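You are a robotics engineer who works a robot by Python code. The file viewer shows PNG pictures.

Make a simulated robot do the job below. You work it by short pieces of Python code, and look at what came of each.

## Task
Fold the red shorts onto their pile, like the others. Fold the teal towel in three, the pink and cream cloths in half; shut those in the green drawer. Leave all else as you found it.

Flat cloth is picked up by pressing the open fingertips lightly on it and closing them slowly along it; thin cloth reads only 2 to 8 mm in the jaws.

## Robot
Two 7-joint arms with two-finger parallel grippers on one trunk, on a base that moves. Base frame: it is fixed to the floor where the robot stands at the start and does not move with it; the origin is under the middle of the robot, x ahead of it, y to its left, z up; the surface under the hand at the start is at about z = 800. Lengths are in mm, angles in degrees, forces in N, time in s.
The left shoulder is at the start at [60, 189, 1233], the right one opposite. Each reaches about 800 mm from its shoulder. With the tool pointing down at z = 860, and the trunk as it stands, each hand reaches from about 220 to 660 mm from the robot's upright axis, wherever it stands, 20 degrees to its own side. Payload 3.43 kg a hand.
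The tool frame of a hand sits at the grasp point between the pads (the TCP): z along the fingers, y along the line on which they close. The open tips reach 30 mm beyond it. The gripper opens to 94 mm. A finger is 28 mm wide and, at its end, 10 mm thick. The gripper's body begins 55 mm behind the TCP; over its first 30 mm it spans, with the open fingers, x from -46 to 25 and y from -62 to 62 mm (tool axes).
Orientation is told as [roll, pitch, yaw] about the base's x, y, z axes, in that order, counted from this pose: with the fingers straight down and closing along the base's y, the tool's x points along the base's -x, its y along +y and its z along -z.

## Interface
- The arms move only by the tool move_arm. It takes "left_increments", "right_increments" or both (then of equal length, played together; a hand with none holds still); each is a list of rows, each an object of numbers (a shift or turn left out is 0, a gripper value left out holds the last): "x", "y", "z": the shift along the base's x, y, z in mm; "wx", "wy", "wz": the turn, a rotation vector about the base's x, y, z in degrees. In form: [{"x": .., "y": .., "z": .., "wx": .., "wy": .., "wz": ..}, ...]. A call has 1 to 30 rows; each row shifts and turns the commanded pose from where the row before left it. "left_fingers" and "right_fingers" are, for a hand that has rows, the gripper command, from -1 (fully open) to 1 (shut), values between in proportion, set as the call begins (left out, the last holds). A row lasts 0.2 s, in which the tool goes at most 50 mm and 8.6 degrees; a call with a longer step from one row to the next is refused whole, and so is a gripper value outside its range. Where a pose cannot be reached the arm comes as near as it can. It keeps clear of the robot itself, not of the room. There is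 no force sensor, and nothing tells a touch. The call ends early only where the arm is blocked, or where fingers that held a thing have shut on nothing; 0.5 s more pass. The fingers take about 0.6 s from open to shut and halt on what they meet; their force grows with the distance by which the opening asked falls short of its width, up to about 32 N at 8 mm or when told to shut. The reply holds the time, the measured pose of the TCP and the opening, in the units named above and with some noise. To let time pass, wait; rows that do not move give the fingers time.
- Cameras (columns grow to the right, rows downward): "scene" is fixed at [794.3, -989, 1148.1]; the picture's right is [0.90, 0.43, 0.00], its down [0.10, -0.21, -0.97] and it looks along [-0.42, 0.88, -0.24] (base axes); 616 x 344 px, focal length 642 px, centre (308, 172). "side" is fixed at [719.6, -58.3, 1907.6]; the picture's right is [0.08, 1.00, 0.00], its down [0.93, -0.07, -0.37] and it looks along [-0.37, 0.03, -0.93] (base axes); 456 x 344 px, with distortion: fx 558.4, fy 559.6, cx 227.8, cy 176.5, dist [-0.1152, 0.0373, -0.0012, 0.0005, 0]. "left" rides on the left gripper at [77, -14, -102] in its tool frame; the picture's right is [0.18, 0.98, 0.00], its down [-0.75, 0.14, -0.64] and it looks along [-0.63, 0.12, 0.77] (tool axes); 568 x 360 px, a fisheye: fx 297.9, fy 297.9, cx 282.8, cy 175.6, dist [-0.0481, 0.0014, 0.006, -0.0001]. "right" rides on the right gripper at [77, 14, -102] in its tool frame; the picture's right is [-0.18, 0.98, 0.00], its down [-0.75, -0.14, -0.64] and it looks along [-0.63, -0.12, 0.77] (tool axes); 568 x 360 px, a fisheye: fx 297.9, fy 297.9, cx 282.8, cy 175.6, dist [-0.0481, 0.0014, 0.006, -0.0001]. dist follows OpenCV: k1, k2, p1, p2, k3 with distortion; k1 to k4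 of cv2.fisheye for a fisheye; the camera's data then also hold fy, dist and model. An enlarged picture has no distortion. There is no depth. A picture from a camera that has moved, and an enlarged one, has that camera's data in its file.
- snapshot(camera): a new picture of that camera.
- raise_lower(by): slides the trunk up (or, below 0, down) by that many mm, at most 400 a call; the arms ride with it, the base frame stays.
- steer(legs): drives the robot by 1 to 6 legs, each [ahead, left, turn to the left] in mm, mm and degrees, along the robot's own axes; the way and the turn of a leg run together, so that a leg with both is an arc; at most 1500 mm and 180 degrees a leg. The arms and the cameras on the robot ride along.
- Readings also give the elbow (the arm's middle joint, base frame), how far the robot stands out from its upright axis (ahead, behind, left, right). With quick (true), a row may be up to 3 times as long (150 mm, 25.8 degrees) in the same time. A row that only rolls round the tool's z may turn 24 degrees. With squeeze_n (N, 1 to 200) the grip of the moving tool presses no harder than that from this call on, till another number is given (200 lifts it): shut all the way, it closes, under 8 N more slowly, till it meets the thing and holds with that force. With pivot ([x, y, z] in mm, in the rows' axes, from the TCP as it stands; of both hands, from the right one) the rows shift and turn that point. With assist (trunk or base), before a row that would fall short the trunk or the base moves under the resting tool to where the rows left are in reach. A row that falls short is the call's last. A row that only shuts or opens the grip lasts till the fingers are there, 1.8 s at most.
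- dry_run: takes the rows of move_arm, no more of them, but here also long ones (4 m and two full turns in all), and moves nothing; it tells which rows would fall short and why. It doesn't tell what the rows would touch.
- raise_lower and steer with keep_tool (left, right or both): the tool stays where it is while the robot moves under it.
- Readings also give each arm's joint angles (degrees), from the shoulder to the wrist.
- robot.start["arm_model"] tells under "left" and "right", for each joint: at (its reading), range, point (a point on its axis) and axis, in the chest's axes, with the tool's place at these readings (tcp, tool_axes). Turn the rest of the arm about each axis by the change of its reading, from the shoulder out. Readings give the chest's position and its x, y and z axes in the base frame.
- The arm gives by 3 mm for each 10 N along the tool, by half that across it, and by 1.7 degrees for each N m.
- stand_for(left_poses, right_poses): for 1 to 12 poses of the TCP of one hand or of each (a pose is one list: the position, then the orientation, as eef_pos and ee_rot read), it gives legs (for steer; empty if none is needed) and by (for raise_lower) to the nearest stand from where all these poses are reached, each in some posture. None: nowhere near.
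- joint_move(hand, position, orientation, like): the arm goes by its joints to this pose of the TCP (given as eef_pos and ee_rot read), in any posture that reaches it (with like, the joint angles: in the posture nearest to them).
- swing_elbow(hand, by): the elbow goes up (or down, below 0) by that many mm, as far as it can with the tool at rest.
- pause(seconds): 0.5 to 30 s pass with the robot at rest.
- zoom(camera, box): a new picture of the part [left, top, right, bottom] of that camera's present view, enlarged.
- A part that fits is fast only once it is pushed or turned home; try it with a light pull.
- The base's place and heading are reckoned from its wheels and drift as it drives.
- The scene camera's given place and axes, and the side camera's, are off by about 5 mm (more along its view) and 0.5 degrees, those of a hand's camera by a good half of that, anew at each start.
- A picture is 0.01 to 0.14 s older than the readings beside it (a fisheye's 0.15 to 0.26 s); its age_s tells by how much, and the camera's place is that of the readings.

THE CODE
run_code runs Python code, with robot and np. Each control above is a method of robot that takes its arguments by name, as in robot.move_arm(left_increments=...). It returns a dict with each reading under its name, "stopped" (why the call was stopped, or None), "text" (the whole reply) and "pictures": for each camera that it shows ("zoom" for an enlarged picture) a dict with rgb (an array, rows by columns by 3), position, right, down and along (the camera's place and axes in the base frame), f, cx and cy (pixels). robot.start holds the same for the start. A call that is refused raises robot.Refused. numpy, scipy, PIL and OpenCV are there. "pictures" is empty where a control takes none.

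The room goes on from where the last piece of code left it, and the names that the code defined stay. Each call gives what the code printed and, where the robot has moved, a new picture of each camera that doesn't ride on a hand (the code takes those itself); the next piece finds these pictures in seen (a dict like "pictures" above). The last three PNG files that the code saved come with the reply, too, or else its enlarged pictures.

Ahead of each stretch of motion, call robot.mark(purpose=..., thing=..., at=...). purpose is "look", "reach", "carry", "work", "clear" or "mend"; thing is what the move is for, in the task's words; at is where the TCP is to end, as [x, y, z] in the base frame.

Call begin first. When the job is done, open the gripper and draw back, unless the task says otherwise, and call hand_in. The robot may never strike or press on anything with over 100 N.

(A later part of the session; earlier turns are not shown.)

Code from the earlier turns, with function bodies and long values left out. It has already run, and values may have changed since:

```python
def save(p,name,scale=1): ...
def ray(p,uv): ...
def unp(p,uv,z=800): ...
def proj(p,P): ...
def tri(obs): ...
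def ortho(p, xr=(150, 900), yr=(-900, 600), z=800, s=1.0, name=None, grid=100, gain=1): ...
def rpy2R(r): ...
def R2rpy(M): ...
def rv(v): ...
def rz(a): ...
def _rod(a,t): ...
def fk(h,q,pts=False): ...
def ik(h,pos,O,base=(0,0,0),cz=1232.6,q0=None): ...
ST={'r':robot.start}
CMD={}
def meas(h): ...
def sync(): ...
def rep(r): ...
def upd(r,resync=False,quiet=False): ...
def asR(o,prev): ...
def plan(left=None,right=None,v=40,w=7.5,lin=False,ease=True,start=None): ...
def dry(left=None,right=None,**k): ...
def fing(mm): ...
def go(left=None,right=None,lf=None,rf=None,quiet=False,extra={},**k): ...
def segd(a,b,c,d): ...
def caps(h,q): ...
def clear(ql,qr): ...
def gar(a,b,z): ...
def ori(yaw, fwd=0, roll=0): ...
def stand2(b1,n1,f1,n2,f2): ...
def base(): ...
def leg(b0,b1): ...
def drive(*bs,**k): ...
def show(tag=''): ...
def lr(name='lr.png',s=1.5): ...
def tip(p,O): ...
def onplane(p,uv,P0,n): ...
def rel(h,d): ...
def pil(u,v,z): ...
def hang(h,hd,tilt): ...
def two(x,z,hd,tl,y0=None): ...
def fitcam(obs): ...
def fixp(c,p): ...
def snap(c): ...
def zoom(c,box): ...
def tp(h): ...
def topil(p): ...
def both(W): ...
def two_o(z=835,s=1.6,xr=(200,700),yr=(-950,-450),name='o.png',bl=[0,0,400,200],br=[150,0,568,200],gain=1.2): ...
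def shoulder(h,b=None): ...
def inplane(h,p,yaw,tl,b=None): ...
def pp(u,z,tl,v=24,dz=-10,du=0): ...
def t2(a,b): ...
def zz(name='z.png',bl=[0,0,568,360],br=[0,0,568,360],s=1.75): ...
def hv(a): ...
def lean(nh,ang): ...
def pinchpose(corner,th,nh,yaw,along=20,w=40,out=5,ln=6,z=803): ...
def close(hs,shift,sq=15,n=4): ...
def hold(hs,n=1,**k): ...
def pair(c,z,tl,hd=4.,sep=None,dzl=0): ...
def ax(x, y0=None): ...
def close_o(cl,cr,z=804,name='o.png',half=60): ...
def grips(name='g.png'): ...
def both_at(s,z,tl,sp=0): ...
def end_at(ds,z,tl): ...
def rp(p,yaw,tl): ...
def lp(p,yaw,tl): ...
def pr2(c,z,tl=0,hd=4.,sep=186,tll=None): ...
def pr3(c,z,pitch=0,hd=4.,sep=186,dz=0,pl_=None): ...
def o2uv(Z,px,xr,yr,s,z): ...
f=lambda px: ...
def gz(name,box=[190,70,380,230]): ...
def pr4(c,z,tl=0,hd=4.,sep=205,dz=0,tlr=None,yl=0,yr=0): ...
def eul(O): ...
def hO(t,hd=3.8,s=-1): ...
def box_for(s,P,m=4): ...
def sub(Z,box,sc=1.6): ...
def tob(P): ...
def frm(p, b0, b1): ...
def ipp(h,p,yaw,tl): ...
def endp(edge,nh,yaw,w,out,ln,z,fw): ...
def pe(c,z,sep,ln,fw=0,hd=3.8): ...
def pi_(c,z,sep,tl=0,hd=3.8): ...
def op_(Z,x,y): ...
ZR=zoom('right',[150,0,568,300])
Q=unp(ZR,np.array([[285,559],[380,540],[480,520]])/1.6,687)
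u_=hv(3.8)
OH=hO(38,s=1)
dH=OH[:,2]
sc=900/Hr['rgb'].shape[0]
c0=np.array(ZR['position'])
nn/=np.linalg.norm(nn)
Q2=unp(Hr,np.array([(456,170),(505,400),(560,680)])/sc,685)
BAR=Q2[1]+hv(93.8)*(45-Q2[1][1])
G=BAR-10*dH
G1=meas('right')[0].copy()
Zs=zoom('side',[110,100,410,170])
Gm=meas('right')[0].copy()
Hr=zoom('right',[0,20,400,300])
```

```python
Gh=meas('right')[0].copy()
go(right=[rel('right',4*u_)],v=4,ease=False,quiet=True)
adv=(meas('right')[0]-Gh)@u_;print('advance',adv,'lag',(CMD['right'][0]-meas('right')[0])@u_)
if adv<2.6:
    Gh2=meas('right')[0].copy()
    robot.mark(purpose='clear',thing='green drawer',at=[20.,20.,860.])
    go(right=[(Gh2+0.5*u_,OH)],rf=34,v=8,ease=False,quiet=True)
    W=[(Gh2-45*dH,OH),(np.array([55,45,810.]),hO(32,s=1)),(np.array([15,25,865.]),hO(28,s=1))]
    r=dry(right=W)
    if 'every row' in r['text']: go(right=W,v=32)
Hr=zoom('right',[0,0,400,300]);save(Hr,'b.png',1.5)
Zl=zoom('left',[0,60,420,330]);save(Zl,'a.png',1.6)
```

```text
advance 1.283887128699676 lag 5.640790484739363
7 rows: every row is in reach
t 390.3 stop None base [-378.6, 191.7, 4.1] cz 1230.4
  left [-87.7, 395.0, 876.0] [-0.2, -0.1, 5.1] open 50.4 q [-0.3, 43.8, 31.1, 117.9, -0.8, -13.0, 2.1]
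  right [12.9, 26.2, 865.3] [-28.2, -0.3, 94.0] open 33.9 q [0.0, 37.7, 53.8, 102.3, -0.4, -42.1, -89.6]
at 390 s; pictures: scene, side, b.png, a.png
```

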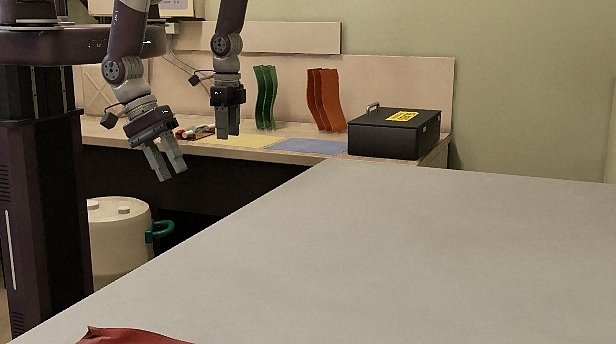

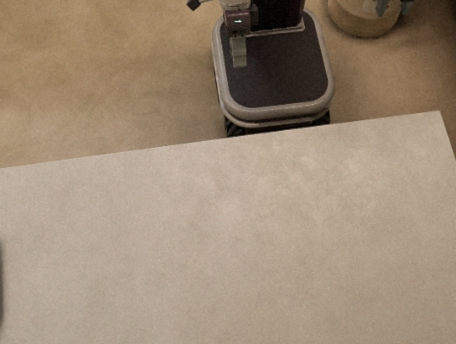

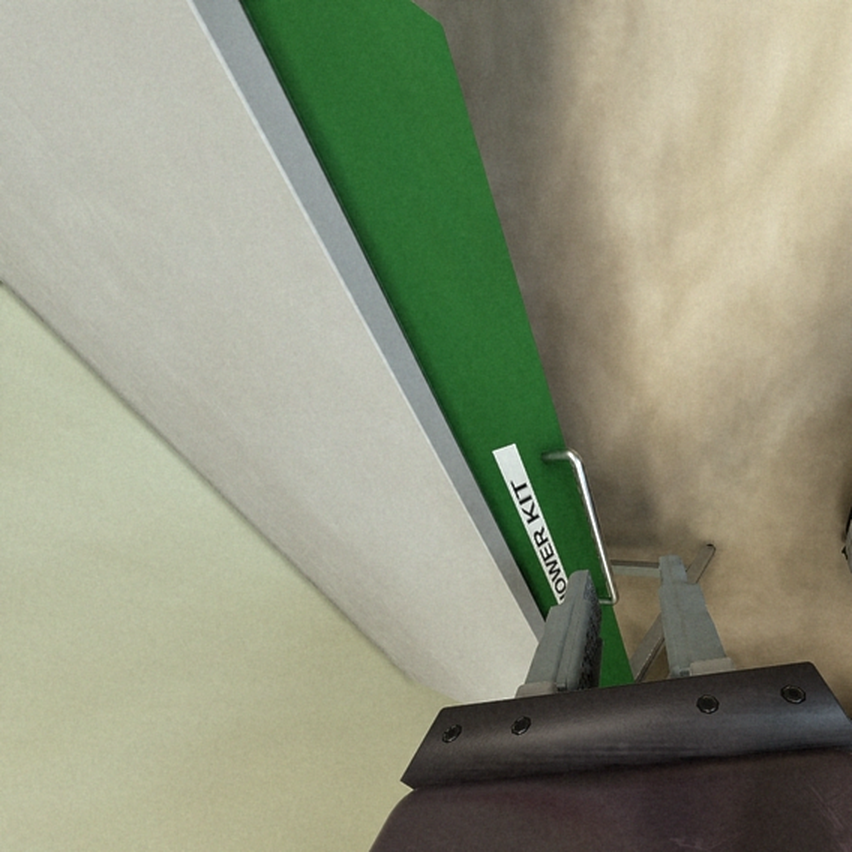

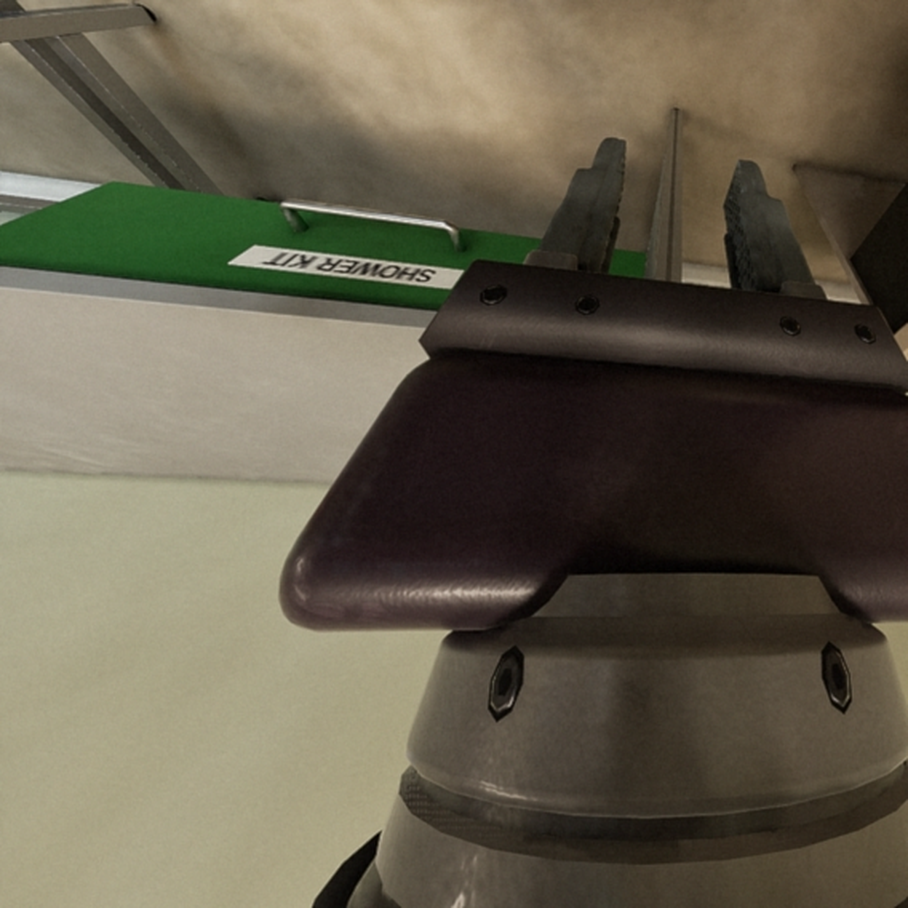

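```python
sl=snap('left');u=proj(sl,np.array([[470,-660,830.]]))[0];print(u)
u=np.clip(u,[45,45],[523,315])
Z1=zoom('left',[u[0]-45,u[1]-45,u[0]+45,u[1]+45]);save(Z1,'a.png',1.5)
Z2=zoom('scene',[40,290,240,344]);save(Z2,'b.png',1.5)
show()
```

```text
[-81.2 224.4]
 l: cmd [-85. 395. 875.] meas [-87.7, 395.0, 876.0] rot [-0.2, -0.1, 5.1] op 50.4 | r: cmd [ 15.  25. 865.] meas [12.9, 26.2, 865.3] rot [-28.2, -0.3, 94.0] op 33.9 |
at 390 s; pictures: a.png, b.png
```

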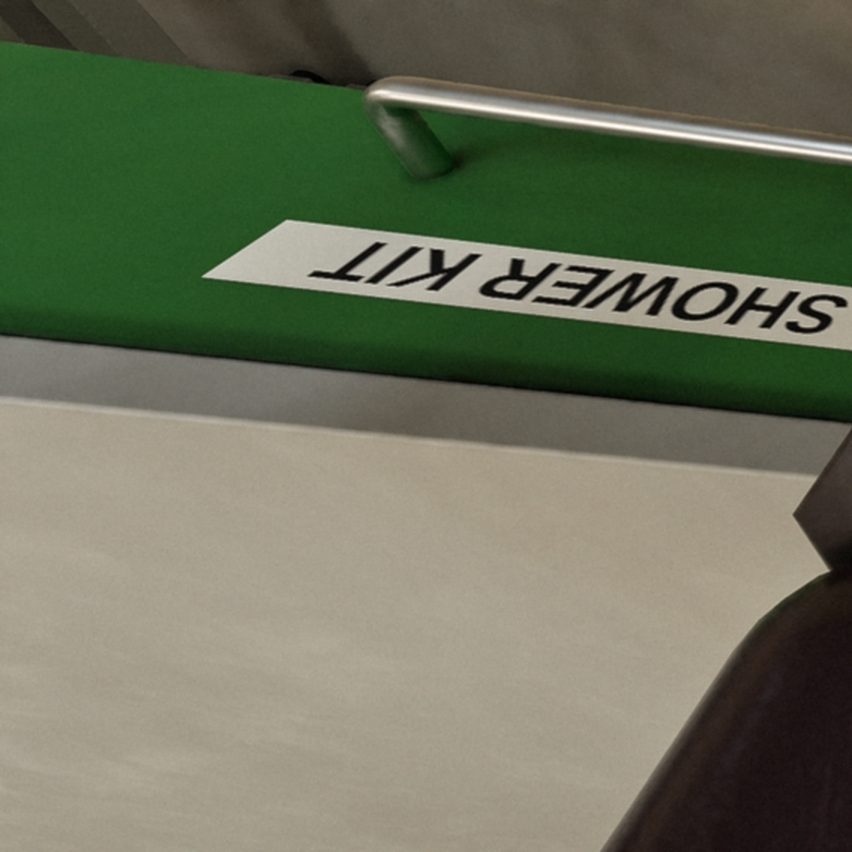

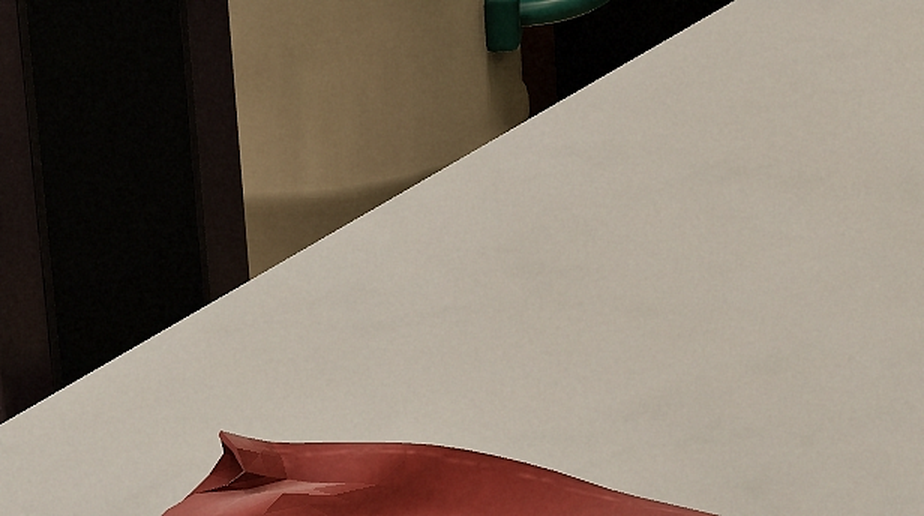

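Request:
hand_in()

```text
Handed in.
```

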